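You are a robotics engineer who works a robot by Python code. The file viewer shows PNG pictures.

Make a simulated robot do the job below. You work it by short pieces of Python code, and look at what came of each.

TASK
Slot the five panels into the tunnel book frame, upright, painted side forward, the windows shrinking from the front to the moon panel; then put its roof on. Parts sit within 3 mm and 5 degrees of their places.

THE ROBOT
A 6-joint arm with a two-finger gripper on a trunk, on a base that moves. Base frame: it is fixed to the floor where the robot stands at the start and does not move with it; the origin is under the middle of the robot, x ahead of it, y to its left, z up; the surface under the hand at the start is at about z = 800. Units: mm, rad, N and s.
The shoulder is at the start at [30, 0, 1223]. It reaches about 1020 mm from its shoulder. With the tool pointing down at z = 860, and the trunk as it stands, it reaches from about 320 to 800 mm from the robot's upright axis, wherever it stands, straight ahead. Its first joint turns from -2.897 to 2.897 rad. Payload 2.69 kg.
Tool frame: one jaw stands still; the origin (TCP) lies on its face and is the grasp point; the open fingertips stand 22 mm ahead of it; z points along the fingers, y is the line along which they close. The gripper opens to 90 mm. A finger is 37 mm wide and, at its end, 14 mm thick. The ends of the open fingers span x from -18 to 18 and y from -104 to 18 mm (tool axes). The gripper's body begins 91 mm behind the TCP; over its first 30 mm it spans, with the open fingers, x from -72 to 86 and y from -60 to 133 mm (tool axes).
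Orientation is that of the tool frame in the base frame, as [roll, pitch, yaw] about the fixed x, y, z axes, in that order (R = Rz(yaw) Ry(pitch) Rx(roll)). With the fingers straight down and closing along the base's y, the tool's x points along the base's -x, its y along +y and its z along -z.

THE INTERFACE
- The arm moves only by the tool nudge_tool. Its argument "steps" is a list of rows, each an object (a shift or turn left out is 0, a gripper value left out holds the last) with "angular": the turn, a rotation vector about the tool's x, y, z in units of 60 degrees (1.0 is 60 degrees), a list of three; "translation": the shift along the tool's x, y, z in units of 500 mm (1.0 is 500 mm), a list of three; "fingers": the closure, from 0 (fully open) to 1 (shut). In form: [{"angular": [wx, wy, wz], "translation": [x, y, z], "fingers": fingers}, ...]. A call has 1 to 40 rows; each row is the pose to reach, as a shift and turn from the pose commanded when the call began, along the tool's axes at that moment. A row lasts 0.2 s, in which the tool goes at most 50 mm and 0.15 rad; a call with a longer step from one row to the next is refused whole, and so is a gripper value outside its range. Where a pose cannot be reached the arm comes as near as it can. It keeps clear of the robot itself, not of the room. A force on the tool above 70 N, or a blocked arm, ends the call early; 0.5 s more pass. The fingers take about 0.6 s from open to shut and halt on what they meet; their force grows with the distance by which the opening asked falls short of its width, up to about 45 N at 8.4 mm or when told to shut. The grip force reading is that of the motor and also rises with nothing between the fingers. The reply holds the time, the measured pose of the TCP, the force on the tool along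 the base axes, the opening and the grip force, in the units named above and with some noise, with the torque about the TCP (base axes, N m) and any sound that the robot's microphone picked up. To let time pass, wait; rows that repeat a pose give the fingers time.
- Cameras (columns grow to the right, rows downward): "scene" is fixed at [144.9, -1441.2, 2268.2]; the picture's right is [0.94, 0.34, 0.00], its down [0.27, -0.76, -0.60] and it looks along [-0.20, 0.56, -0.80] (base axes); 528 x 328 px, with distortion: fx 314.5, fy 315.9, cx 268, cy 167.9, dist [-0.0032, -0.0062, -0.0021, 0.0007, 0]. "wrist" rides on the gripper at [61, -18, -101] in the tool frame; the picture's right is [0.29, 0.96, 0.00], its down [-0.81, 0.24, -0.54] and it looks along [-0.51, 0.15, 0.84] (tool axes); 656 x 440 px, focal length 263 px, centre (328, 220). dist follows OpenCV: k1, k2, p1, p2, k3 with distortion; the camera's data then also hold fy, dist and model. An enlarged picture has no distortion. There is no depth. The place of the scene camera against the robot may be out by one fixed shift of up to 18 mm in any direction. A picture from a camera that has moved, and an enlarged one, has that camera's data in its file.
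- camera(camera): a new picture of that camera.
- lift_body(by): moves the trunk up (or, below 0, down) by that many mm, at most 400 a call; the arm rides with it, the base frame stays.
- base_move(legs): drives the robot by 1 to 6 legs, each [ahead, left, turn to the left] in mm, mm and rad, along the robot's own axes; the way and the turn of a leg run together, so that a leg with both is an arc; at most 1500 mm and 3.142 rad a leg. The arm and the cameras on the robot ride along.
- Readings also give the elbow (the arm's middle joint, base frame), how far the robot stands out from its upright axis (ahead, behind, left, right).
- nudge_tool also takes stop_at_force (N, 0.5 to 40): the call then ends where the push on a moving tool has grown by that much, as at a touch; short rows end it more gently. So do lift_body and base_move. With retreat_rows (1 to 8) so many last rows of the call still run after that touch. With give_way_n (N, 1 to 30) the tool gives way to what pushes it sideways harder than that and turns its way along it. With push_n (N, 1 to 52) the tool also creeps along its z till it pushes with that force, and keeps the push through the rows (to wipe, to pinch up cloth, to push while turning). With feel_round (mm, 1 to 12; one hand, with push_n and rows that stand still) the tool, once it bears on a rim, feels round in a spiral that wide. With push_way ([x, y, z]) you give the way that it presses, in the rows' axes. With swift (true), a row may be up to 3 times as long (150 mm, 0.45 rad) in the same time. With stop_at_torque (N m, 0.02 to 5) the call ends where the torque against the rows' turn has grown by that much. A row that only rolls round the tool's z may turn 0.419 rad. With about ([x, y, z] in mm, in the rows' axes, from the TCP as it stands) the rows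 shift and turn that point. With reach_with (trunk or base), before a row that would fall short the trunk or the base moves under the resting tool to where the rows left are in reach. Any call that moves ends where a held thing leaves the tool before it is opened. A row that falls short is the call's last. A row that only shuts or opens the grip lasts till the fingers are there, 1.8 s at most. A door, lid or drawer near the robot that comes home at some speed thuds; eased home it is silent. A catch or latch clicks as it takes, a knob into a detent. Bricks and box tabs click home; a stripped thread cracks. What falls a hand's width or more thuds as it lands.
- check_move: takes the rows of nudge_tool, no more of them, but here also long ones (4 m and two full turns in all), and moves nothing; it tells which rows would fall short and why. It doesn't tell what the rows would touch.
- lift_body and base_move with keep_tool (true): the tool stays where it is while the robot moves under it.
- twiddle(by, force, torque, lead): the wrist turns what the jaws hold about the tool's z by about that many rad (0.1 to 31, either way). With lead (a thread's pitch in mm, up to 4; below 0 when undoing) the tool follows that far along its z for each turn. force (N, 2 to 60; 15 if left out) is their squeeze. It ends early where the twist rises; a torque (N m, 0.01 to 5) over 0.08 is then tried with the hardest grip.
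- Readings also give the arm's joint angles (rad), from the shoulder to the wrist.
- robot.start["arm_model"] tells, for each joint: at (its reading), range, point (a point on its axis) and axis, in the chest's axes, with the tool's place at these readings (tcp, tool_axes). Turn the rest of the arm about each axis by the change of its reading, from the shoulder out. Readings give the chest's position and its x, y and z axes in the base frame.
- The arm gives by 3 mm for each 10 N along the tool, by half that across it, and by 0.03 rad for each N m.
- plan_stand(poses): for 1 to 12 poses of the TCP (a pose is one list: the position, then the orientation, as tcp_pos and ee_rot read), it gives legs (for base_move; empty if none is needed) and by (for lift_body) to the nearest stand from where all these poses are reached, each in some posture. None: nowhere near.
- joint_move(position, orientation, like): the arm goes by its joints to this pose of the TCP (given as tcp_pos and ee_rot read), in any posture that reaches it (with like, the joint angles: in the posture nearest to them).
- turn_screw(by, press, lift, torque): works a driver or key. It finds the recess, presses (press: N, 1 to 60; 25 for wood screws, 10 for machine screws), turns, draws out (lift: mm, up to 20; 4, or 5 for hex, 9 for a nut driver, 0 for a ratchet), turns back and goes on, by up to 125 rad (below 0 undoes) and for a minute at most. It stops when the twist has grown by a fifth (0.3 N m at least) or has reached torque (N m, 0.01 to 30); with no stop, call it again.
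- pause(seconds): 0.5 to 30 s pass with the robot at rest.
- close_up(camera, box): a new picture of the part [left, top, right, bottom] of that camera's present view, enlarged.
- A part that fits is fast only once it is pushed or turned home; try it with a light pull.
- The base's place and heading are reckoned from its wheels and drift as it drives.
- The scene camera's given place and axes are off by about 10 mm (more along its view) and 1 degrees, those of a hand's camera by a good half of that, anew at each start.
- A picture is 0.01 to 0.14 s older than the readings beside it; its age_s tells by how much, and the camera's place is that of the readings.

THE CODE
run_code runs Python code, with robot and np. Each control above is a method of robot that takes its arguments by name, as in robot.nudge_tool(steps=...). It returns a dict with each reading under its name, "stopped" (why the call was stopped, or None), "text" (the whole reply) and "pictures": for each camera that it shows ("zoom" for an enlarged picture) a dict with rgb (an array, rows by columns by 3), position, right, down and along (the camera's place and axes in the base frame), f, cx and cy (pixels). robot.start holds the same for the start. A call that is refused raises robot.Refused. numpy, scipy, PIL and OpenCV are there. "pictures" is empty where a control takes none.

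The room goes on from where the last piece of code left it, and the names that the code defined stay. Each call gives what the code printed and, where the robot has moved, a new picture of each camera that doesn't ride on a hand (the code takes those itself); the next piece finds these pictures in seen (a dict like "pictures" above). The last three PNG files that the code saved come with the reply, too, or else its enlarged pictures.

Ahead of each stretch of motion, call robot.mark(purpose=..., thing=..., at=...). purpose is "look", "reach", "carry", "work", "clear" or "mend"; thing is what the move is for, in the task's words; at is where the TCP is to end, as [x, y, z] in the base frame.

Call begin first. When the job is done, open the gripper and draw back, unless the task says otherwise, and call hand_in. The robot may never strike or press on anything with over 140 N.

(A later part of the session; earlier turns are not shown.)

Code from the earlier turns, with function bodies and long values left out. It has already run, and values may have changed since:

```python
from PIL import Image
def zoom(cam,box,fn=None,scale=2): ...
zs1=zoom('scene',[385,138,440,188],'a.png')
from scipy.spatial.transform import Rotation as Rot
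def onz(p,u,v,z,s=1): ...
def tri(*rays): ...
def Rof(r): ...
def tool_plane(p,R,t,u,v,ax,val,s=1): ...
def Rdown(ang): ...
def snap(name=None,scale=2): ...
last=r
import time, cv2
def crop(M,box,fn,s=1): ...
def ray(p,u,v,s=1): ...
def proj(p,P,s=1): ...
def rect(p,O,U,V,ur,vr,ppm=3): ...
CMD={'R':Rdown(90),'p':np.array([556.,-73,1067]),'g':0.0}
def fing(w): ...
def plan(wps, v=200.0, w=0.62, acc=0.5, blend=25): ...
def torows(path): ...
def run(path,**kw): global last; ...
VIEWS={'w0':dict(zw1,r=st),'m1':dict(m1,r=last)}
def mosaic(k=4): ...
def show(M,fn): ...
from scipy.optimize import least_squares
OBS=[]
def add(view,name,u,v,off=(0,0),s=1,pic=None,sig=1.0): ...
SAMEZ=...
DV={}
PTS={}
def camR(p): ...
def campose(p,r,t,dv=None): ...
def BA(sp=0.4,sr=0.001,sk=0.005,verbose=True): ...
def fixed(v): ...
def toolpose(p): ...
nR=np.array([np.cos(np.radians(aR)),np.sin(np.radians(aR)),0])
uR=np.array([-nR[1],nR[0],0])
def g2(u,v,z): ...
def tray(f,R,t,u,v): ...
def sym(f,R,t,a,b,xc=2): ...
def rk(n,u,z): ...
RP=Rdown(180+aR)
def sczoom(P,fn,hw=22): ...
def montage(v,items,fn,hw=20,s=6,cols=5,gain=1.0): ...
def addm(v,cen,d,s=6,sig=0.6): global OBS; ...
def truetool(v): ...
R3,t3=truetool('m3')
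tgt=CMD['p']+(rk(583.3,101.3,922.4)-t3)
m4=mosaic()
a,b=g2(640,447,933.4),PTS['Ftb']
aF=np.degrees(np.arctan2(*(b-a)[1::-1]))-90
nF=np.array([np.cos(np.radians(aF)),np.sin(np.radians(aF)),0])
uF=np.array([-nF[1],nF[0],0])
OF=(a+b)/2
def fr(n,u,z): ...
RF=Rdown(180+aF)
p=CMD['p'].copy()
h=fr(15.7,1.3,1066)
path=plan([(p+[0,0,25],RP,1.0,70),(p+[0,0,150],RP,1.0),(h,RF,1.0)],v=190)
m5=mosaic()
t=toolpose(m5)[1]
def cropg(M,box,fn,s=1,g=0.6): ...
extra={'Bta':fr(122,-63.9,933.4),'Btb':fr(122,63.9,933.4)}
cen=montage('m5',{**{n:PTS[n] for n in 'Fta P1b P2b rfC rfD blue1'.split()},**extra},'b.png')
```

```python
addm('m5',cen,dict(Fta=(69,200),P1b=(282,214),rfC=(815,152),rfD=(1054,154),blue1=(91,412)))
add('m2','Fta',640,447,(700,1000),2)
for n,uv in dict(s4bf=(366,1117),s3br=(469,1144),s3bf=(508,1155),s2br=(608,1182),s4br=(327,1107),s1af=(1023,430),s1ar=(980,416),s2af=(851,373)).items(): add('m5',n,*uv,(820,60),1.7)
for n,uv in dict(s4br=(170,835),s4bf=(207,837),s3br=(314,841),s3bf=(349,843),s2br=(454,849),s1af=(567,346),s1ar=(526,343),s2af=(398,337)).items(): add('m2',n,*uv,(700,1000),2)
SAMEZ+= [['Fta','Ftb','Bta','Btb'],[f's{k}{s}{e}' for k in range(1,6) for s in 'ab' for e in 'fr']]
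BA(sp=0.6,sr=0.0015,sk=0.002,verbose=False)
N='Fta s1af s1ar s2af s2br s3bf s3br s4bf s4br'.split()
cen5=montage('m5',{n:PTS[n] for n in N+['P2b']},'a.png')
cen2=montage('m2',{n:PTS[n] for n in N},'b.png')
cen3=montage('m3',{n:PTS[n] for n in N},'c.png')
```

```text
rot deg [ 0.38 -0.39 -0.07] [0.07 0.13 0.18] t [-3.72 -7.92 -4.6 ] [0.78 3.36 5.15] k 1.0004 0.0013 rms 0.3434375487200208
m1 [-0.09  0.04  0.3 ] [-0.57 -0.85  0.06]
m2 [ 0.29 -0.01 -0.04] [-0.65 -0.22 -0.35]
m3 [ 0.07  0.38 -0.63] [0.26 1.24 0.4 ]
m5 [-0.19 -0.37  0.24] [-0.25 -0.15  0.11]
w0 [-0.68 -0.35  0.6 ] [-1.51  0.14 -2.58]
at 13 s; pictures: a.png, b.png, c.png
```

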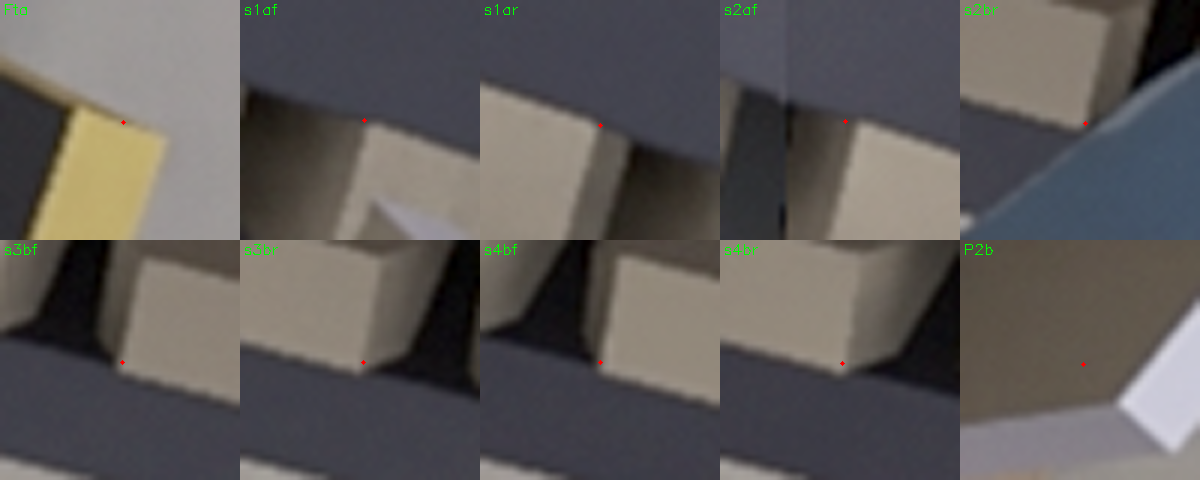

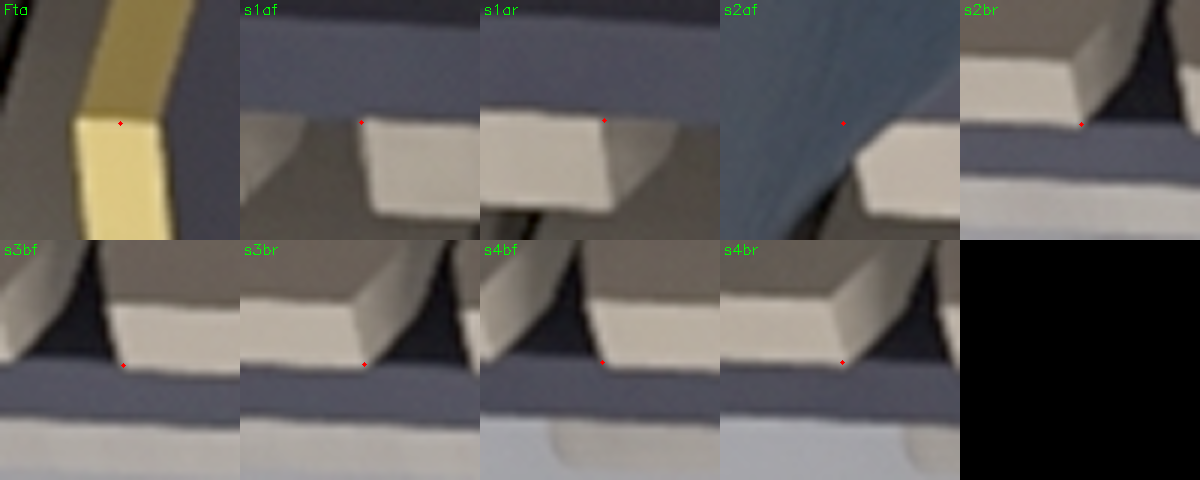

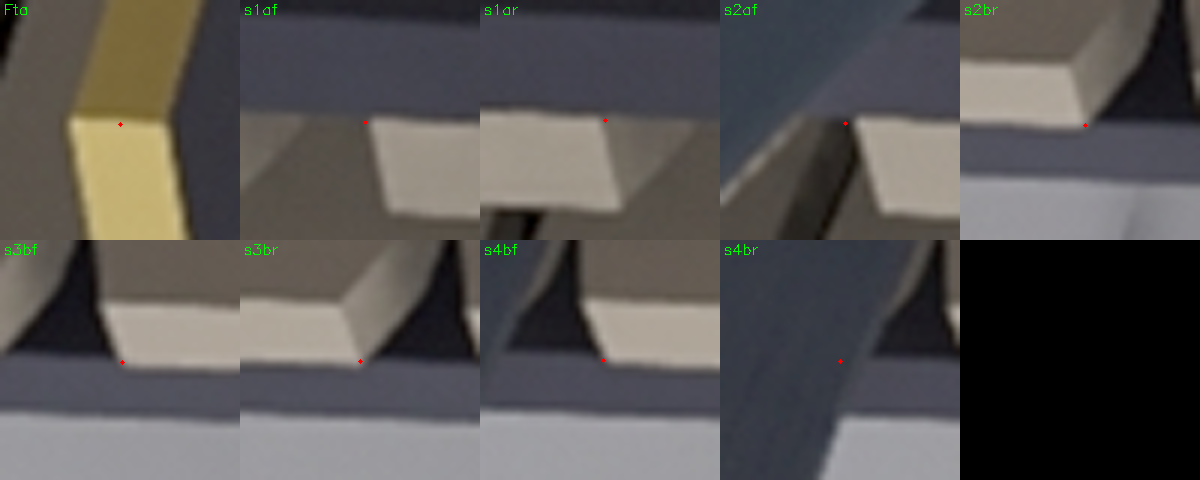

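```python
addm('m5',cen5,dict(Fta=(122,120),s1af=(369,123),s1ar=(597,122),s2af=(857,122),s2br=(1084,132),s3bf=(120,371),s3br=(362,375),s4bf=(604,373),s4br=(844,375),P2b=(1144,429)))
OBS[:]=[o for o in OBS if not(o[0]=='m2' and o[1]=='s2af')]
addm('m2',cen2,dict(Fta=(118,119),s1af=(364,119),s1ar=(602,116),s2br=(1081,126),s3bf=(122,370),s3br=(364,369),s4bf=(605,368),s4br=(845,368)))
addm('m3',cen3,dict(Fta=(118,120),s1af=(370,119),s1ar=(602,116),s2af=(854,116),s2br=(1085,127),s3bf=(123,366),s3br=(361,367),s4bf=(606,366)))
BA(sp=0.5,sr=0.001,sk=0.002)
f5=fixed('m5');R5,t5=truetool('m5')
zT=PTS['Fta'][2];zS=PTS['s1af'][2]
def g5(u,v,z): return onz(f5,(u+.5)/1.7-.5+820,(v+.5)/1.7-.5+60,z)
Bta,Btb=g5(98,62,zT),g5(37,1134,zT)
OF=(PTS['Fta']+PTS['Ftb'])/2;d=(Bta+Btb)/2-OF;OF[2]=0
angs=[np.degrees(np.arctan2(d[1],d[0])),np.degrees(np.arctan2(*(Btb-Bta)[1::-1]))-90,np.degrees(np.arctan2(*(PTS['Ftb']-PTS['Fta'])[1::-1]))-90];print(angs)
aF=np.mean(angs);nF=np.array([np.cos(np.radians(aF)),np.sin(np.radians(aF)),0]);uF=np.array([-nF[1],nF[0],0]);RF=Rdown(180+aF)
def tofr(P): return np.array([(P-OF)@nF,(P-OF)@uF,P[2]])
for n in N+['Ftb']: print(n,tofr(PTS[n]))
print('back',tofr(Bta),tofr(Btb))
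print('near',[tofr(g5(*uv,zS))[:2] for uv in [(277,180),(326,197),(463,241),(507,256),(638,301),(681,316),(810,359),(853,373),(980,416),(1023,430)]])
print('far',[tofr(g5(*uv,zS))[:2] for uv in [(184,1068),(224,1079)]])
for z in (812,816,820): print('floor',z,[tofr(g5(*uv,z))[:2] for uv in [(279,838),(672,951),(781,981)]],'top inner',tofr(g5(616,1151,zS)))
print('tool',tofr(t5),np.degrees(Rot.from_matrix(RF.T@R5).as_rotvec()),'cam in tool',R5.T@(f5['position']-t5))
for uv in [(265,72),(131,440),(357,755),(135,1200)]:
    print(tool_plane(f5,R5,t5,uv[0]/2+1250,uv[1]/2+700,1,0))
cropg(m5,(1190,1180,1290,1280),'c.png',6)
```

```text
rot deg [ 0.39 -0.36 -0.14] [0.05 0.11 0.15] t [-3.9  -8.   -4.74] [0.66 3.36 5.18] k 1.0008 0.0013 rms 1.4588657400714338
m1 [-0.06  0.05  0.31] [-0.51 -0.87 -0.  ]
m2 [ 0.25 -0.   -0.01] [-0.93 -0.16 -0.54]
m3 [ 0.03  0.38 -0.65] [-0.08  1.25  0.15]
m5 [-0.14 -0.36  0.19] [ 0.36 -0.01  0.65]
w0 [-0.7  -0.56  0.6 ] [-1.37  0.14 -2.44]
big ('m5', 'P2b') [-12.74 -14.88]
Fta [667.97  27.01 931.03]
Ftb [686.12 154.9  931.03]
P1a [ 464.01 -127.76  921.24]
P1b [504.3  -18.8  921.17]
P2a [ 497.85 -140.27  921.24]
P2b [537.84 -31.15 921.37]
P3a [ 526.25 -150.79  921.24]
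P3b [566.5  -41.74 921.21]
P4a [ 565.49 -165.23  921.22]
P4b [605.65 -56.24 921.21]
P5a [ 599.26 -177.66  921.21]
P5b [639.39 -68.68 921.22]
blue1 [619.24  71.12 819.52]
dot [709.59 256.   793.3 ]
rfA [664.99 277.29 819.86]
rfB [548.97 340.61 819.87]
rfC [483.81 221.02 819.9 ]
rfClow [483.82 221.   793.3 ]
rfD [599.86 157.52 819.85]
rk1a [ 437.83 -124.93  818.43]
rk5a [ 614.88 -190.42  818.45]
s1af [682.76  30.96 911.03]
s1ar [688.51  30.08 911.01]
s2af [704.62  27.86 910.97]
s2br [726.83 143.18 911.03]
s3bf [742.83 140.82 911.08]
s3br [748.62 140.06 911.05]
s4bf [764.58 137.7  911.13]
s4br [770.48 136.98 911.07]
sr1 [ 745.3  -160.7   814.98]
sr3 [731.93 -54.61 814.99]
[np.float64(-8.159576263291886), np.float64(-8.012556635580353), np.float64(-8.078297960712263)]
Fta [  0.01 -64.59 931.03]
s1af [ 14.09 -58.6  911.03]
s1ar [ 19.91 -58.66 911.01]
s2af [ 36.17 -58.6  910.97]
s2br [ 41.94  58.71 911.03]
s3bf [ 58.11  58.62 911.08]
s3br [ 63.96  58.68 911.05]
s4bf [ 80.09  58.59 911.13]
s4br [ 86.04  58.71 911.07]
Ftb [ -0.01  64.59 931.03]
back [122.01 -64.4  931.03] [121.85  64.07 931.03]
near [array([107.76, -58.45]), array([101.95, -58.4 ]), array([ 85.54, -58.63]), array([ 80.17, -58.61]), array([ 63.96, -58.53]), array([ 58.55, -58.48]), array([ 42.14, -58.54]), array([ 36.6 , -58.59]), array([ 19.96, -58.58]), array([ 14.26, -58.63])]
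far [array([107.85,  57.91]), array([101.83,  57.98])]
floor 812 [array([120.51,  53.32]), array([41.16, 53.59]), array([18.28, 53.39])] top inner [ 41.9   52.74 911.03]
floor 816 [array([119.61,  51.94]), array([41.15, 52.2 ]), array([18.53, 52.01])] top inner [ 41.9   52.74 911.03]
floor 820 [array([118.7 ,  50.55]), array([41.14, 50.81]), array([18.78, 50.62])] top inner [ 41.9   52.74 911.03]
tool [  16.43   -0.19 1066.06] [-0.11 -0.12  0.4 ] cam in tool [  68.77  -24.41 -100.71]
[16.7   0.   25.05]
[-13.35   0.    24.78]
[ 17.51   0.   -39.99]
[-11.98   0.   -39.19]
at 13 s; pictures: c.png
```

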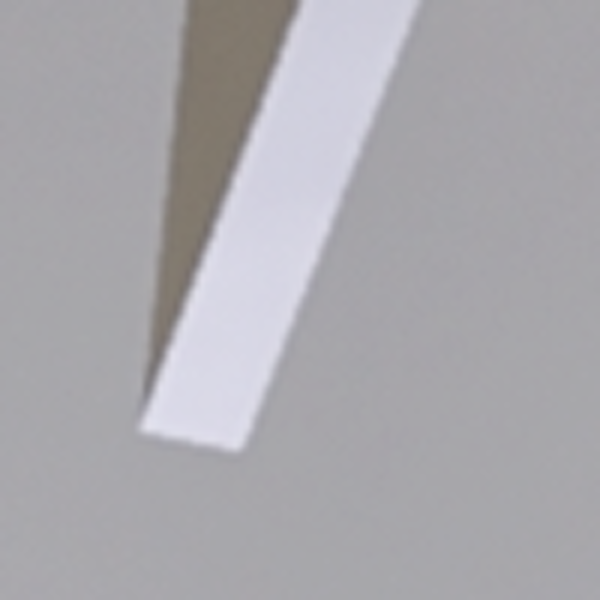

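```python
OBS[:]=[o for o in OBS if not(o[0]=='m5' and o[1] in('P2b',))]
PW=np.mean([np.linalg.norm(PTS[f'P{i}b']-PTS[f'P{i}a']) for i in (1,3,4,5)]);print(PW)
def px(u,v,off,s): return np.array([(u+.5)/s-.5+off[0],(v+.5)/s-.5+off[1]])
def panelfit(f,R,t,nt,nb,ft,H=118):
    # panel frame: origin top centre, axes like the tool's
    L=np.array([[PW/2,0,0],[PW/2,0,H],[-PW/2,0,0]])
    def res(z):
        P=(Rot.from_rotvec(z[3:]).apply(L)+z[:3])@R.T+t
        return np.concatenate([((proj(f,P)-[nt,nb,ft])/0.5).ravel(),z[3:]/[0.02,0.006,0.01]])
    s=least_squares(res,np.zeros(6),x_scale=[1,1,1,.01,.01,.01])
    print('panel in tool',s.x[:3],np.degrees(s.x[3:]),'res',s.fun)
    return Rot.from_rotvec(s.x[3:]).as_matrix(),s.x[:3]
nt,nb,ft=px(789.5,781.5,(1380,280),5),px(250,243,(1380,280),5),px(190.5,441,(1190,1180),6)
def corners(R,t,Rp,tp,H=118):
    L=np.array([[PW/2,0,0],[-PW/2,0,0],[PW/2,0,H],[-PW/2,0,H]]);return (L@Rp.T+tp)@R.T+t
for H in (116,118):
    Rp,tp=panelfit(f5,R5,t5,nt,nb,ft,H);print(np.array([tofr(c) for c in corners(R5,t5,Rp,tp,H)]))
z=zoom('scene',[385,138,440,188]);
Image.fromarray(np.vstack([z['rgb'],np.clip(128+z['rgb'].astype(int)-zs1['rgb'],0,255).astype(np.uint8)])).resize((1056,1312),Image.LANCZOS).save('a.png')
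cen4=montage('m4',{n:PTS[n] for n in 'P5a P3a P2a P1a P1b rk5a rk1a sr1 sr3 Fta rfA dot s1af s1ar s2af'.split()},'b.png')
```

```text
116.1733671601662
panel in tool [ 0.55 -0.89  0.35] [-0.36 -0.14 -0.  ] res [-0.    0.02  0.   -0.04  0.   -0.   -0.31 -0.4  -0.01]
[[  16.92  -58.82 1065.44]
 [  17.72   57.35 1065.96]
 [  15.96  -58.3   949.45]
 [  16.76   57.87  949.96]]
panel in tool [ 0.54 -0.88  0.4 ] [-0.46 -0.18  0.01] res [-0.    0.03  0.   -0.06  0.   -0.01 -0.4  -0.52  0.01]
[[  16.9   -58.81 1065.35]
 [  17.72   57.35 1065.95]
 [  15.73  -58.19  947.36]
 [  16.55   57.98  947.96]]
at 13 s; pictures: a.png, b.png
```

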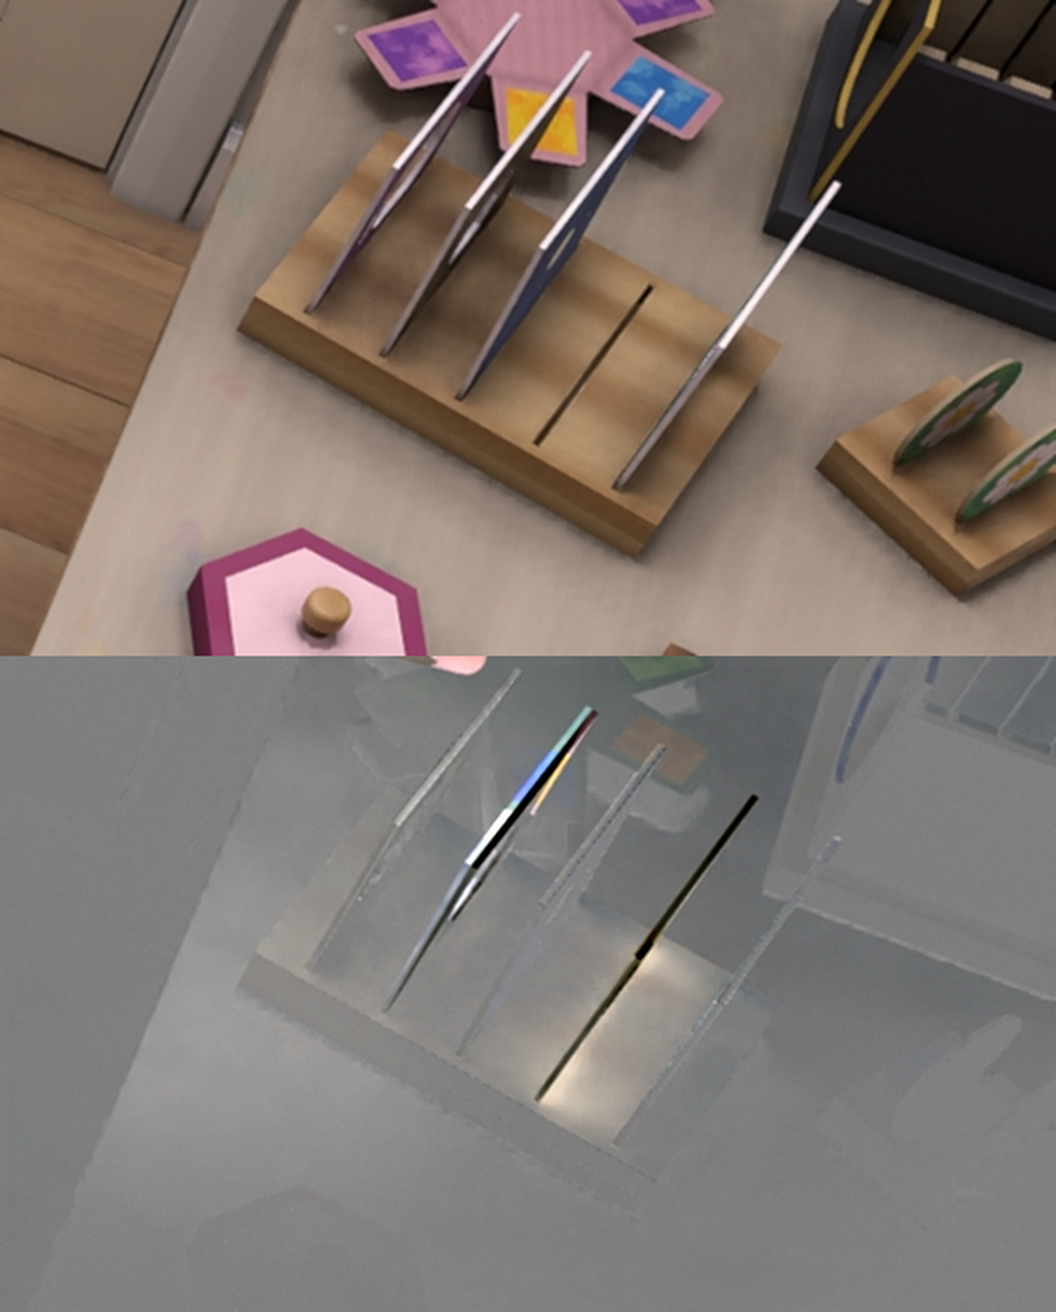

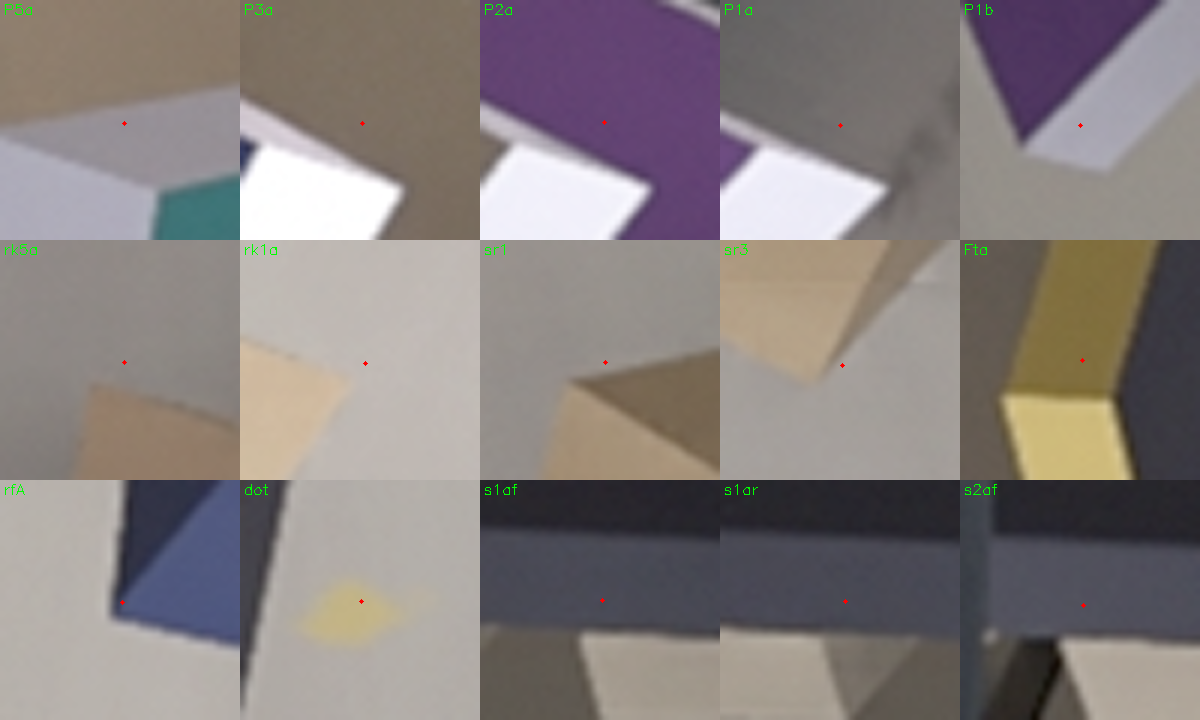

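```python
from scipy.ndimage import map_coordinates,gaussian_filter
addm('m4',cen4,dict(P5a=(78,163),P3a=(331,166),P2a=(584,164),P1a=(826,166),P1b=(1065,162),rk5a=(90,381),rk1a=(354,378),sr1=(568,381),sr3=(815,387),Fta=(1056,397),rfA=(109,617),dot=(349,617),s1af=(579,635),s1ar=(821,632),s2af=(1060,638)))
BA(sp=0.5,sr=0.001,sk=0.002,verbose=False)
zT=PTS['Fta'][2];zS=PTS['s1af'][2];OF=(PTS['Fta']+PTS['Ftb'])/2;OF[2]=0
f5=fixed('m5');R5,t5=truetool('m5');Bta,Btb=g5(98,62,zT),g5(37,1134,zT);d=(Bta+Btb)/2-OF
aF=np.mean([np.degrees(np.arctan2(d[1],d[0])),np.degrees(np.arctan2(*(Btb-Bta)[1::-1]))-90,np.degrees(np.arctan2(*(PTS['Ftb']-PTS['Fta'])[1::-1]))-90])
nF=np.array([np.cos(np.radians(aF)),np.sin(np.radians(aF)),0]);uF=np.array([-nF[1],nF[0],0]);RF=Rdown(180+aF);print(OF,aF,zT,zS)
PW=np.mean([np.linalg.norm(PTS[f'P{i}b']-PTS[f'P{i}a']) for i in (1,2,3,4,5)]);print(PW)
def frame_edges():
    E=[];ribs=[(3,13.3)]+[(20.8+22*k,35.2+22*k) for k in range(4)]+[(108.8,119)]
    for s,nm in((-1,'a'),(1,'b')):
        for a,b in ribs:
            E.append(('wall'+nm,fr(a,s*58.6,zS),fr(b,s*58.6,zS),-s*uF,0))
            E.append(('inner'+nm,fr(a,s*52.65,zS),fr(b,s*52.65,zS),s*uF,0))
        for k in range(5):
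            E.append(('endf'+nm,fr(14.15+22*k,s*53.5,zS),fr(14.15+22*k,s*57.8,zS),-nF,1))
            E.append(('endr'+nm,fr(19.85+22*k,s*53.5,zS),fr(19.85+22*k,s*57.8,zS),nF,1))
        E.append(('ftend'+nm,fr(-1,s*64.6,zT),fr(1,s*64.6,zT),-s*uF,1))
    E.append(('ftin',fr(1.95,-63,zT),fr(1.95,63,zT),-nF,0))
    E.append(('bkout',fr(123.95,-63,zT),fr(123.95,63,zT),nF,0))
    E.append(('sideb',fr(3,64.6,zS),fr(119,64.6,zS),uF,0))
    return E
def moved(f,dv):
    Q=Rot.from_rotvec(dv[3:]).as_matrix();return dict(f,position=f['position']+dv[:3],right=Q@f['right'],down=Q@f['down'],along=Q@f['along'])
def findedges(f,G,E,Rr,fine=True,thr=0.04,step=1.5):
    out=[];ss=np.arange(-Rr-1,Rr+1.01,0.25)
    for nm,a,b,br,fn in E:
        if fn and not fine: continue
        L=np.linalg.norm(b-a);n=max(3,int(L/(step if L<40 else 2*step)))
        for t in np.linspace(0,1,n):
            P=a+(b-a)*t;q=proj(f,P)
            if not(20<q[0]<G.shape[1]-20 and 20<q[1]<G.shape[0]-20): continue
            d=proj(f,P+(b-a)/L)-q;d/=np.linalg.norm(d);nn=np.array([-d[1],d[0]])
            if (proj(f,P+br)-q)@nn<0: nn=-nn
            pr=np.mean([map_coordinates(G,[q[1]+ss*nn[1]+w*d[1],q[0]+ss*nn[0]+w*d[0]],order=1) for w in(-2,-1,0,1,2)],0)
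            g=(pr[8:]-pr[:-8]);i=int(np.argmax(g))
            if g[i]/(pr.mean()+10)<thr or i in(0,len(g)-1): continue
            lo,hi=max(0,i-4),min(len(g),i+5);w=np.clip(g[lo:hi]-0.7*g[i],0,None);s=(ss[4:-4][lo:hi]*w).sum()/w.sum()
            out.append((nm,P,q+s*nn,nn))
    return out
def locate(v,E,sp=0.6,sr=0.0012,fn=None,box=None,Rs=(12,6,3,2)):
    DV.pop(v,None);f0=fixed(v);G=gaussian_filter(f0['rgb'].astype(float).mean(2),0.6);dv=np.zeros(6)
    for Rr in Rs:
        o=findedges(moved(f0,dv),G,E,Rr,fine=Rr<4,thr=0.12 if Rr>4 else 0.06)
        P=np.array([x[1] for x in o]);q=np.array([x[2] for x in o]);nn=np.array([x[3] for x in o]);w=np.ones(len(o))
        for it in range(6):
            s=least_squares(lambda z:np.concatenate([w*((proj(moved(f0,z),P)-q)*nn).sum(1)/1.5,z[:3]/sp,z[3:]/sr]),dv,x_scale=[1,1,1,.003,.003,.003]);dv=s.x
            e=((proj(moved(f0,dv),P)-q)*nn).sum(1);w=1/np.sqrt(1+(e/max(0.5,Rr/6))**2)
    DV[v]=dv;nm=np.array([x[0] for x in o])
    print('dv',dv[:3],dv[3:]*1000,{k:(int((nm==k).sum()),round(float(np.median(e[nm==k])),1)) for k in dict.fromkeys(map(str,nm))})
    if fn:
        f=fixed(v);c=q.min(0)-40;C=q.max(0)+40;box=box or [max(0,int(c[0])),max(0,int(c[1])),int(C[0]),int(C[1])];s=1200/max(box[2]-box[0],box[3]-box[1])
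        a=f['rgb'][box[1]:box[3],box[0]:box[2]];a=cv2.resize((np.clip((a/255.)**.6,0,1)*255).astype(np.uint8),None,fx=s,fy=s,interpolation=cv2.INTER_CUBIC)
        for p_,ee in zip(proj(f,P),e): cv2.circle(a,tuple(int(round(x)) for x in (p_-box[:2]+.5)*s-.5),1,(0,255,0) if abs(ee)<1 else (255,0,0),-1)
        Image.fromarray(a).save(fn)
keep=DV['m5'].copy();locate('m5',frame_edges());DV['m5']=keep
Rp,tp=panelfit(f5,R5,t5,nt,nb,ft,117);C=np.array([tofr(c) for c in corners(R5,t5,Rp,tp,117)]);print(C)
b=C[2:].mean(0);tgt=CMD['p']+(17-b[0])*nF-b[1]*uF+[0,0,zS+4-b[2]]
run(plan([(tgt,CMD['R'],1.0)],v=60,acc=0.4))
m6=mosaic();VIEWS['m6']=m6;locate('m6',frame_edges(),fn='a.png')
R6,t6=truetool('m6');print(np.array([tofr(c) for c in corners(R6,t6,Rp,tp,117)]))
cropg(m6,(1380,280,1580,480),'c.png',5)
```

```text
rot deg [ 0.39 -0.36 -0.12] [0.05 0.11 0.14] t [-3.6  -7.35 -4.84] [0.63 3.32 5.15] k 1.0007 0.0012 rms 0.3072122139402763
m1 [-0.1   0.04  0.26] [-0.48 -0.77  0.09]
m2 [0.47 0.18 0.1 ] [-0.74 -0.48 -0.38]
m3 [ 0.26  0.58 -0.38] [0.07 0.95 0.35]
m4 [-0.34 -0.23 -0.42] [0.38 0.42 0.16]
m5 [-0.21 -0.49  0.35] [-0.26 -0.09  0.01]
w0 [-0.42 -0.54  0.57] [-1.39  0.12 -2.28]
[676.73  90.86   0.  ] -8.108262925409436 932.135652786441 912.2245816595308
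115.82877978256276
dv [ 0.11 -0.62  0.95] [-0.52 -0.18  0.51] {'walla': (48, -0.2), 'innera': (43, -1.0), 'endfa': (15, 1.0), 'endra': (14, -1.5), 'ftenda': (3, -1.2), 'wallb': (33, 0.0), 'innerb': (33, -0.8), 'endrb': (12, -1.3), 'endfb': (9, 0.9), 'ftin': (22, 0.0), 'bkout': (42, 1.1), 'sideb': (24, 1.2)}
panel in tool [ 0.37 -0.53 -0.34] [-0.44 -0.16  0.02] res [-0.    0.03  0.   -0.05  0.   -0.   -0.38 -0.45  0.03]
[[  16.83  -58.5  1066.26]
 [  17.69   57.32 1066.75]
 [  15.72  -58.01  949.27]
 [  16.59   57.82  949.75]]
t 14.7 cmd [ 692.97   88.51 1032.71] tcp [692.3, 90.7, 1030.6] [3.14, 0.002, -1.718] F [0.2, -0.2, -0.2] T [0.02, 0.05, 0.01] w 2.5 40.9 out 635.0 q [-0.164, 0.628, 0.0, 1.798, 0.005, 0.716, -1.262]
cam in cmd tool [  60.98  -17.86 -100.39] in read tool [  62.78  -18.88 -102.66]
dv [ 0.73 -0.25  0.3 ] [-0.17 -0.75  0.  ] {'walla': (48, -0.1), 'innera': (43, -1.4), 'endfa': (9, 1.8), 'ftenda': (2, -1.5), 'innerb': (27, -1.0), 'wallb': (24, 0.1), 'endfb': (7, 1.7), 'ftin': (6, 0.2), 'bkout': (42, 0.2), 'sideb': (19, 1.4)}
[[  17.14  -58.39 1032.63]
 [  18.01   57.44 1032.91]
 [  15.94  -58.09  915.64]
 [  16.81   57.73  915.92]]
at 15 s; pictures: scene, a.png, c.png
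```

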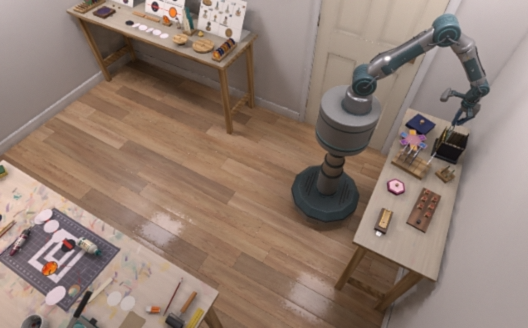

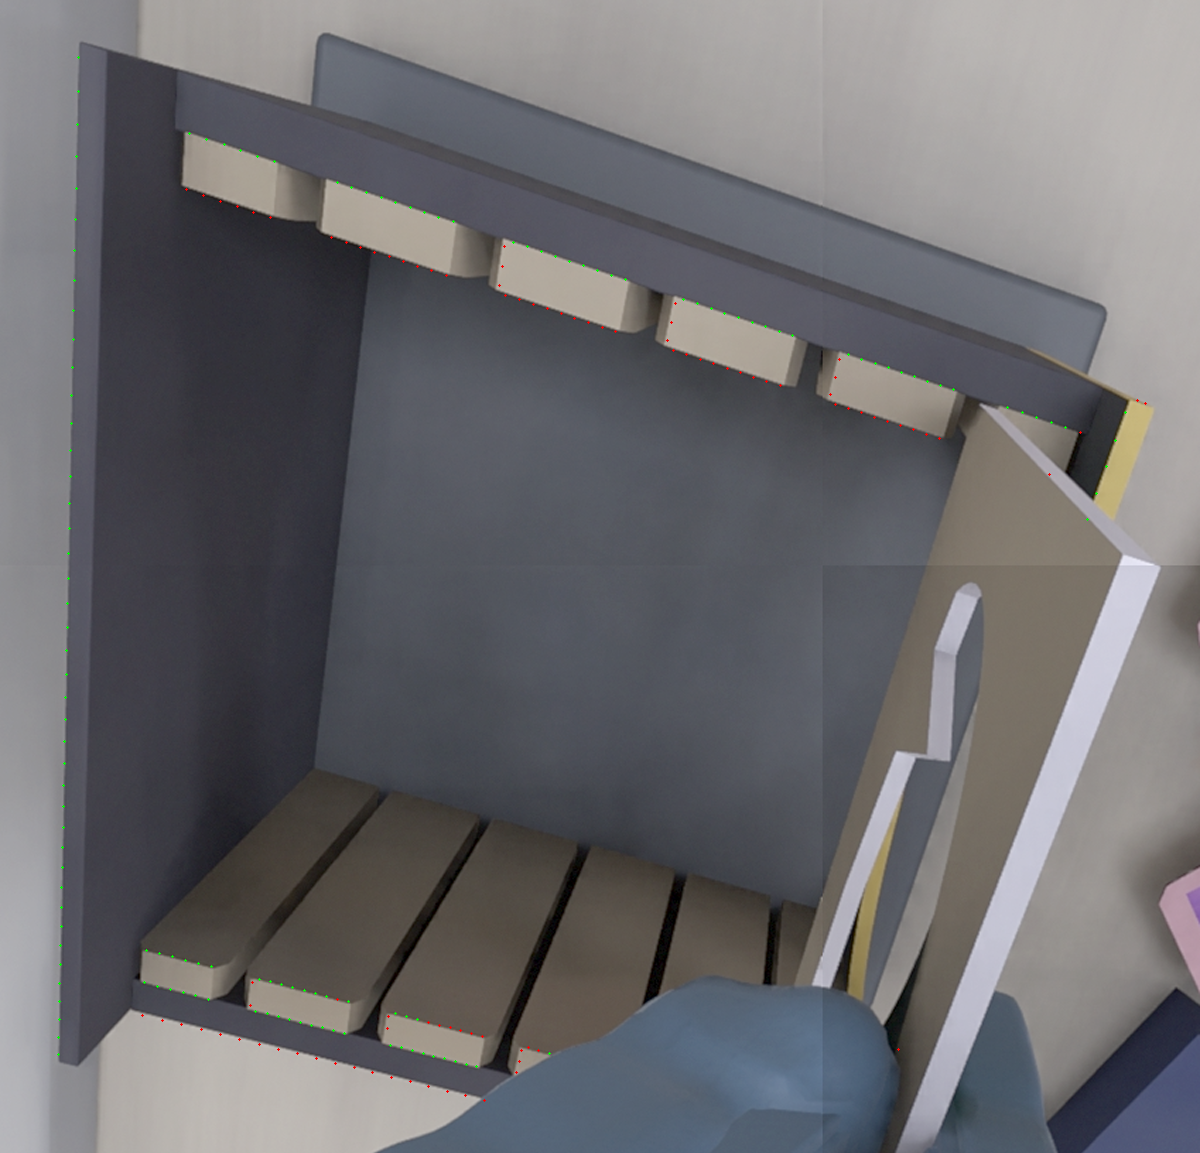

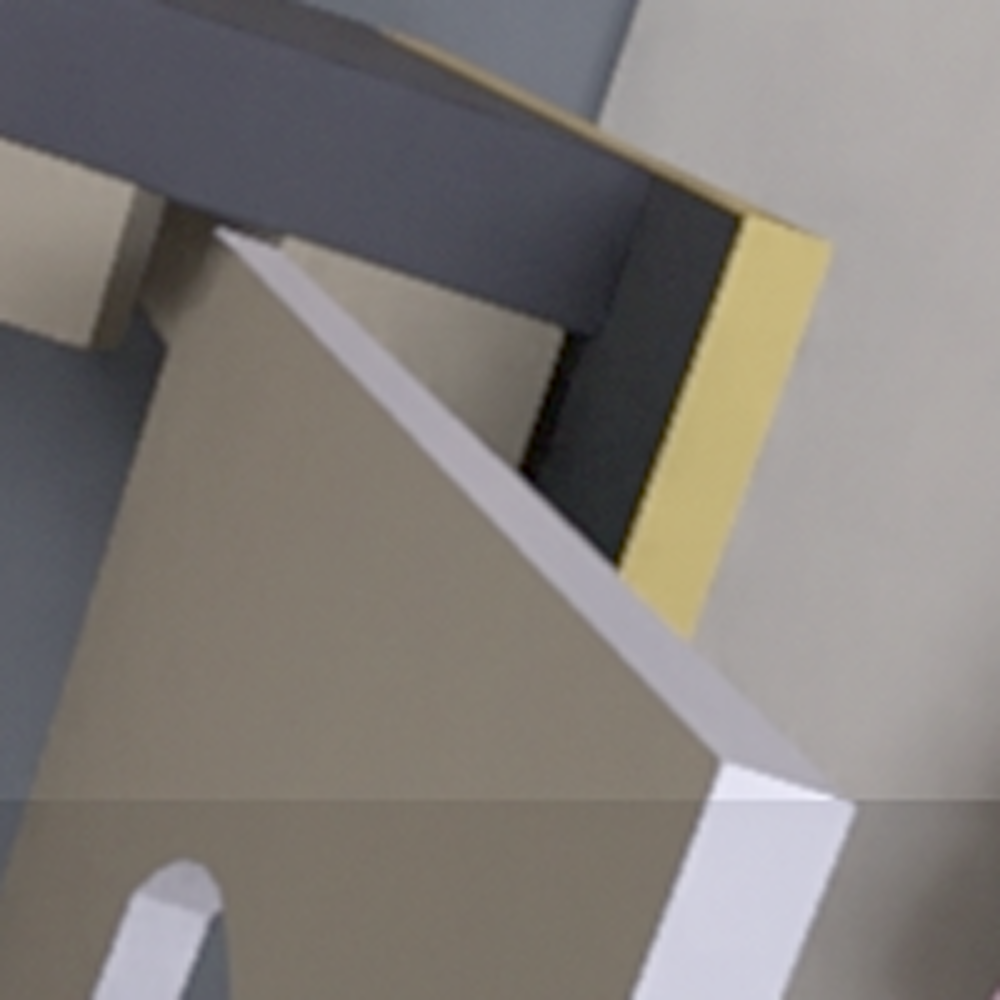

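```python
def aim(v,Rp,tp,n,ztop,u=0):
    # command that puts the held panel upright with its top centre at (n,u,ztop)
    R,t=truetool(v);Rw=RF@Rp.T;tw=fr(n,u,ztop)-Rw@tp
    cp,cR=VIEWS[v]['cmd'];return cp+(tw-t),Rw@R.T@cR
p1_,R1_=aim('m6',Rp,tp,17,zS+117+1.5);p2_,_=aim('m6',Rp,tp,17,zT+23)
print(p1_-CMD['p'],np.degrees(Rot.from_matrix(CMD['R'].T@R1_).as_rotvec()))
robot.mark(purpose='carry',thing='green panel (largest window)',at=list(map(float,p2_)))
r=run(plan([(p1_,R1_,1.0,6),(p2_,R1_,1.0,25)],acc=0.2),stop_at_force=6)
print(r['text'][:300])
m7=mosaic();VIEWS['m7']=m7;locate('m7',frame_edges());show(m7,'a.png')
R7,t7=truetool('m7');print(np.array([tofr(c) for c in corners(R7,t7,Rp,tp,117)]))
zf=sczoom(fr(40,0,930),'b.png',26)
```

```text
[-0.5   0.55 -2.05] [ 0.59  0.14 -0.43]
STOPPED stopped in row 18: the force on the tool changed by as much as was asked; the commanded pose now lies on the row's line, as far along as the tool got
t 19.1 cmd [692.   89.5 957. ] tcp [692.0, 89.5, 957.0] [-3.134, -0.001, -1.711] F [0.8, -1.7, 1.5] T [0.02, 0.04, 0.01] w 2.5 41.5 out 634.0 q [-0.169, 0.757, 0.0, 1.808, -0.009, 0.567, -1.255]
time: 19.1
tcp_pos: [692.0, 89.5, 957.0]
ee_rot: [-3.134, -0.001, -1.711]
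wrist_force: [0.8, -1.7, 1.5]
ft_torque: [0.02, 0.04, 0.01]
width: 2.5
grip_force: 41.5
joint angles: [-0.169, 0.757, 0.0, 1.808, -0.009, 0.567, -1.255]
elbow: [451.0, 51.6, 1488.9]
joints allow a turn about the tool's z of: [
cam in cmd tool [  60.9   -20.39 -103.84] in read tool [  60.67  -20.35 -103.99]
dv [-0.74 -0.41 -1.15] [ 0.11  0.73 -0.12] {'walla': (48, 0.0), 'innera': (1, -1.9), 'endfa': (1, 0.0), 'endra': (3, 1.1), 'ftenda': (3, -1.1), 'wallb': (15, 0.2), 'innerb': (16, -1.3), 'endrb': (1, 1.4), 'ftin': (21, 0.1), 'bkout': (41, 0.1), 'sideb': (11, 1.4)}
[[ 17.62 -57.89 959.08]
 [ 17.58  57.93 958.97]
 [ 17.7  -58.   842.08]
 [ 17.66  57.82 841.97]]
at 19 s; pictures: scene, a.png, b.png
```

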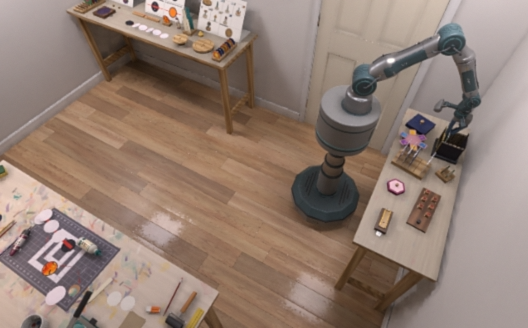

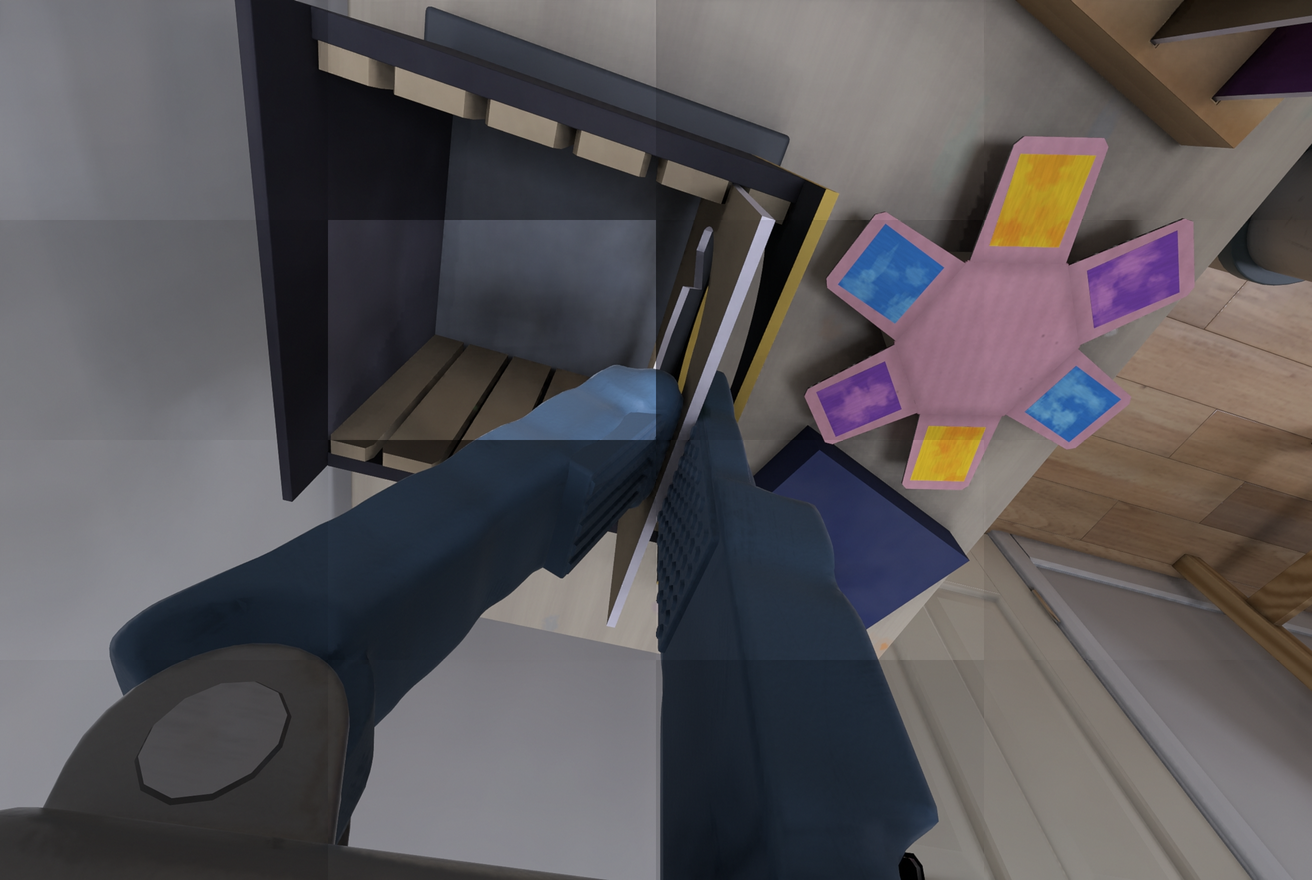

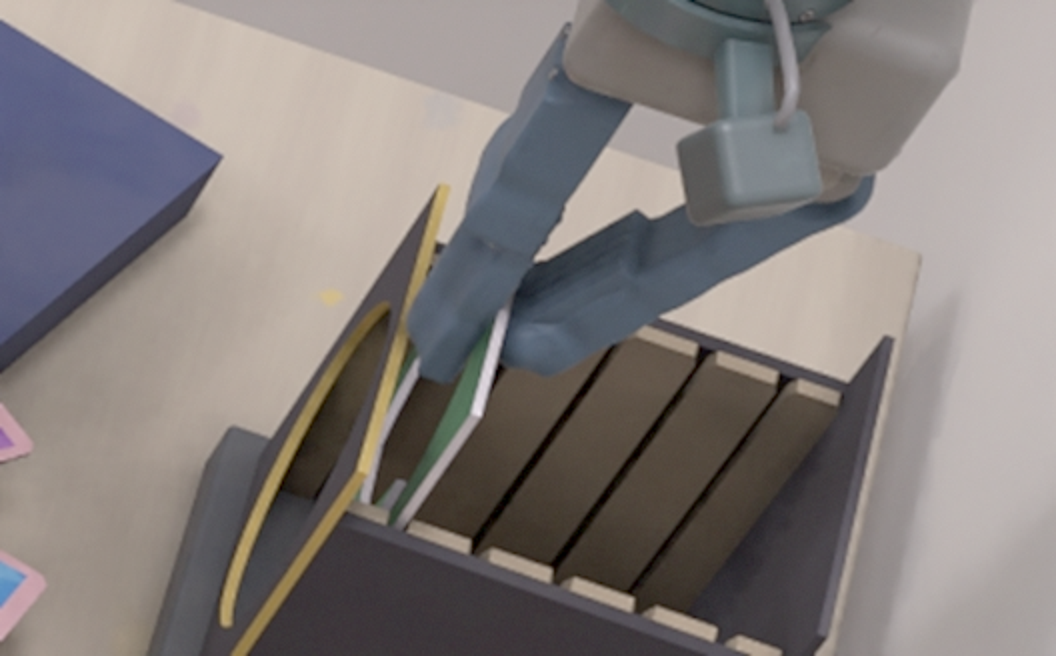

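```python
print(last['text'])
CMD['p']=toolpose(m7)[1].copy()
robot.mark(purpose='clear',thing='green panel (largest window)',at=list(map(float,CMD['p'])))
r=run([(CMD['p']-0.7*nF,CMD['R'],fing(12))]);print(r['text'][-300:])
m8=mosaic();VIEWS['m8']=m8;locate('m8',frame_edges());show(m8,'a.png')
zf=sczoom(fr(40,0,930),'b.png',26)
cropg(m8,(1380,300,1700,500),'c.png',4)
```

```text
time: 19.1
tcp_pos: [692.0, 89.5, 957.0]
ee_rot: [-3.134, -0.001, -1.711]
wrist_force: [0.8, -1.7, 1.5]
ft_torque: [0.02, 0.04, 0.01]
width: 2.5
grip_force: 41.5
joint angles: [-0.169, 0.757, 0.0, 1.808, -0.009, 0.567, -1.255]
elbow: [451.0, 51.6, 1488.9]
joints allow a turn about the tool's z of: [4.189, -1.745]
trunk travel left (down, up): [-291.0, 249.0]
robot x, y, heading: [119.3, -0.8, 0.006]
stands out: [634.0, 270.0, 270.0, 270.0]
chest position: [124.7, -0.4, 1221.7]
chest axes: [[1.0, 0.0003, -0.0035], [-0.0003, 1.0, -0.0005], [0.0035, 0.0005, 1.0]]
stopped in row 18: the force on the tool changed by as much as was asked; the commanded pose now lies on the row's line, as far along as the tool got
t 19.6 cmd [693.8   89.32 959.82] tcp [691.9, 89.5, 957.0] [-3.133, -0.001, -1.711] F [2.7, 0.6, 0.5] T [0.01, -0.01, 0.0] w 12.0 0.0 out 634.0 q [-0.169, 0.756, 0.0, 1.81, -0.009, 0.565, -1.253]
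low a turn about the tool's z of: [4.189, -1.745]
trunk travel left (down, up): [-291.0, 249.0]
robot x, y, heading: [119.3, -0.8, 0.006]
stands out: [634.0, 270.0, 270.0, 270.0]
chest position: [125.0, 0.4, 1221.7]
chest axes: [[1.0, 0.0004, -0.0037], [-0.0004, 1.0, -0.0005], [0.0037, 0.0005, 1.0]]
cam in cmd tool [  60.99  -18.36 -101.15] in read tool [  60.68  -20.35 -104.07]
dv [-0.75 -0.37 -1.24] [-0.01  0.43 -0.01] {'walla': (47, 0.1), 'endfa': (1, 1.5), 'endra': (2, 1.3), 'ftenda': (3, -1.1), 'wallb': (17, 0.4), 'innerb': (15, -1.4), 'endfb': (1, -0.5), 'ftin': (21, 0.1), 'bkout': (41, 0.1), 'sideb': (12, 1.3)}
at 20 s; pictures: scene, a.png, b.png, c.png
```

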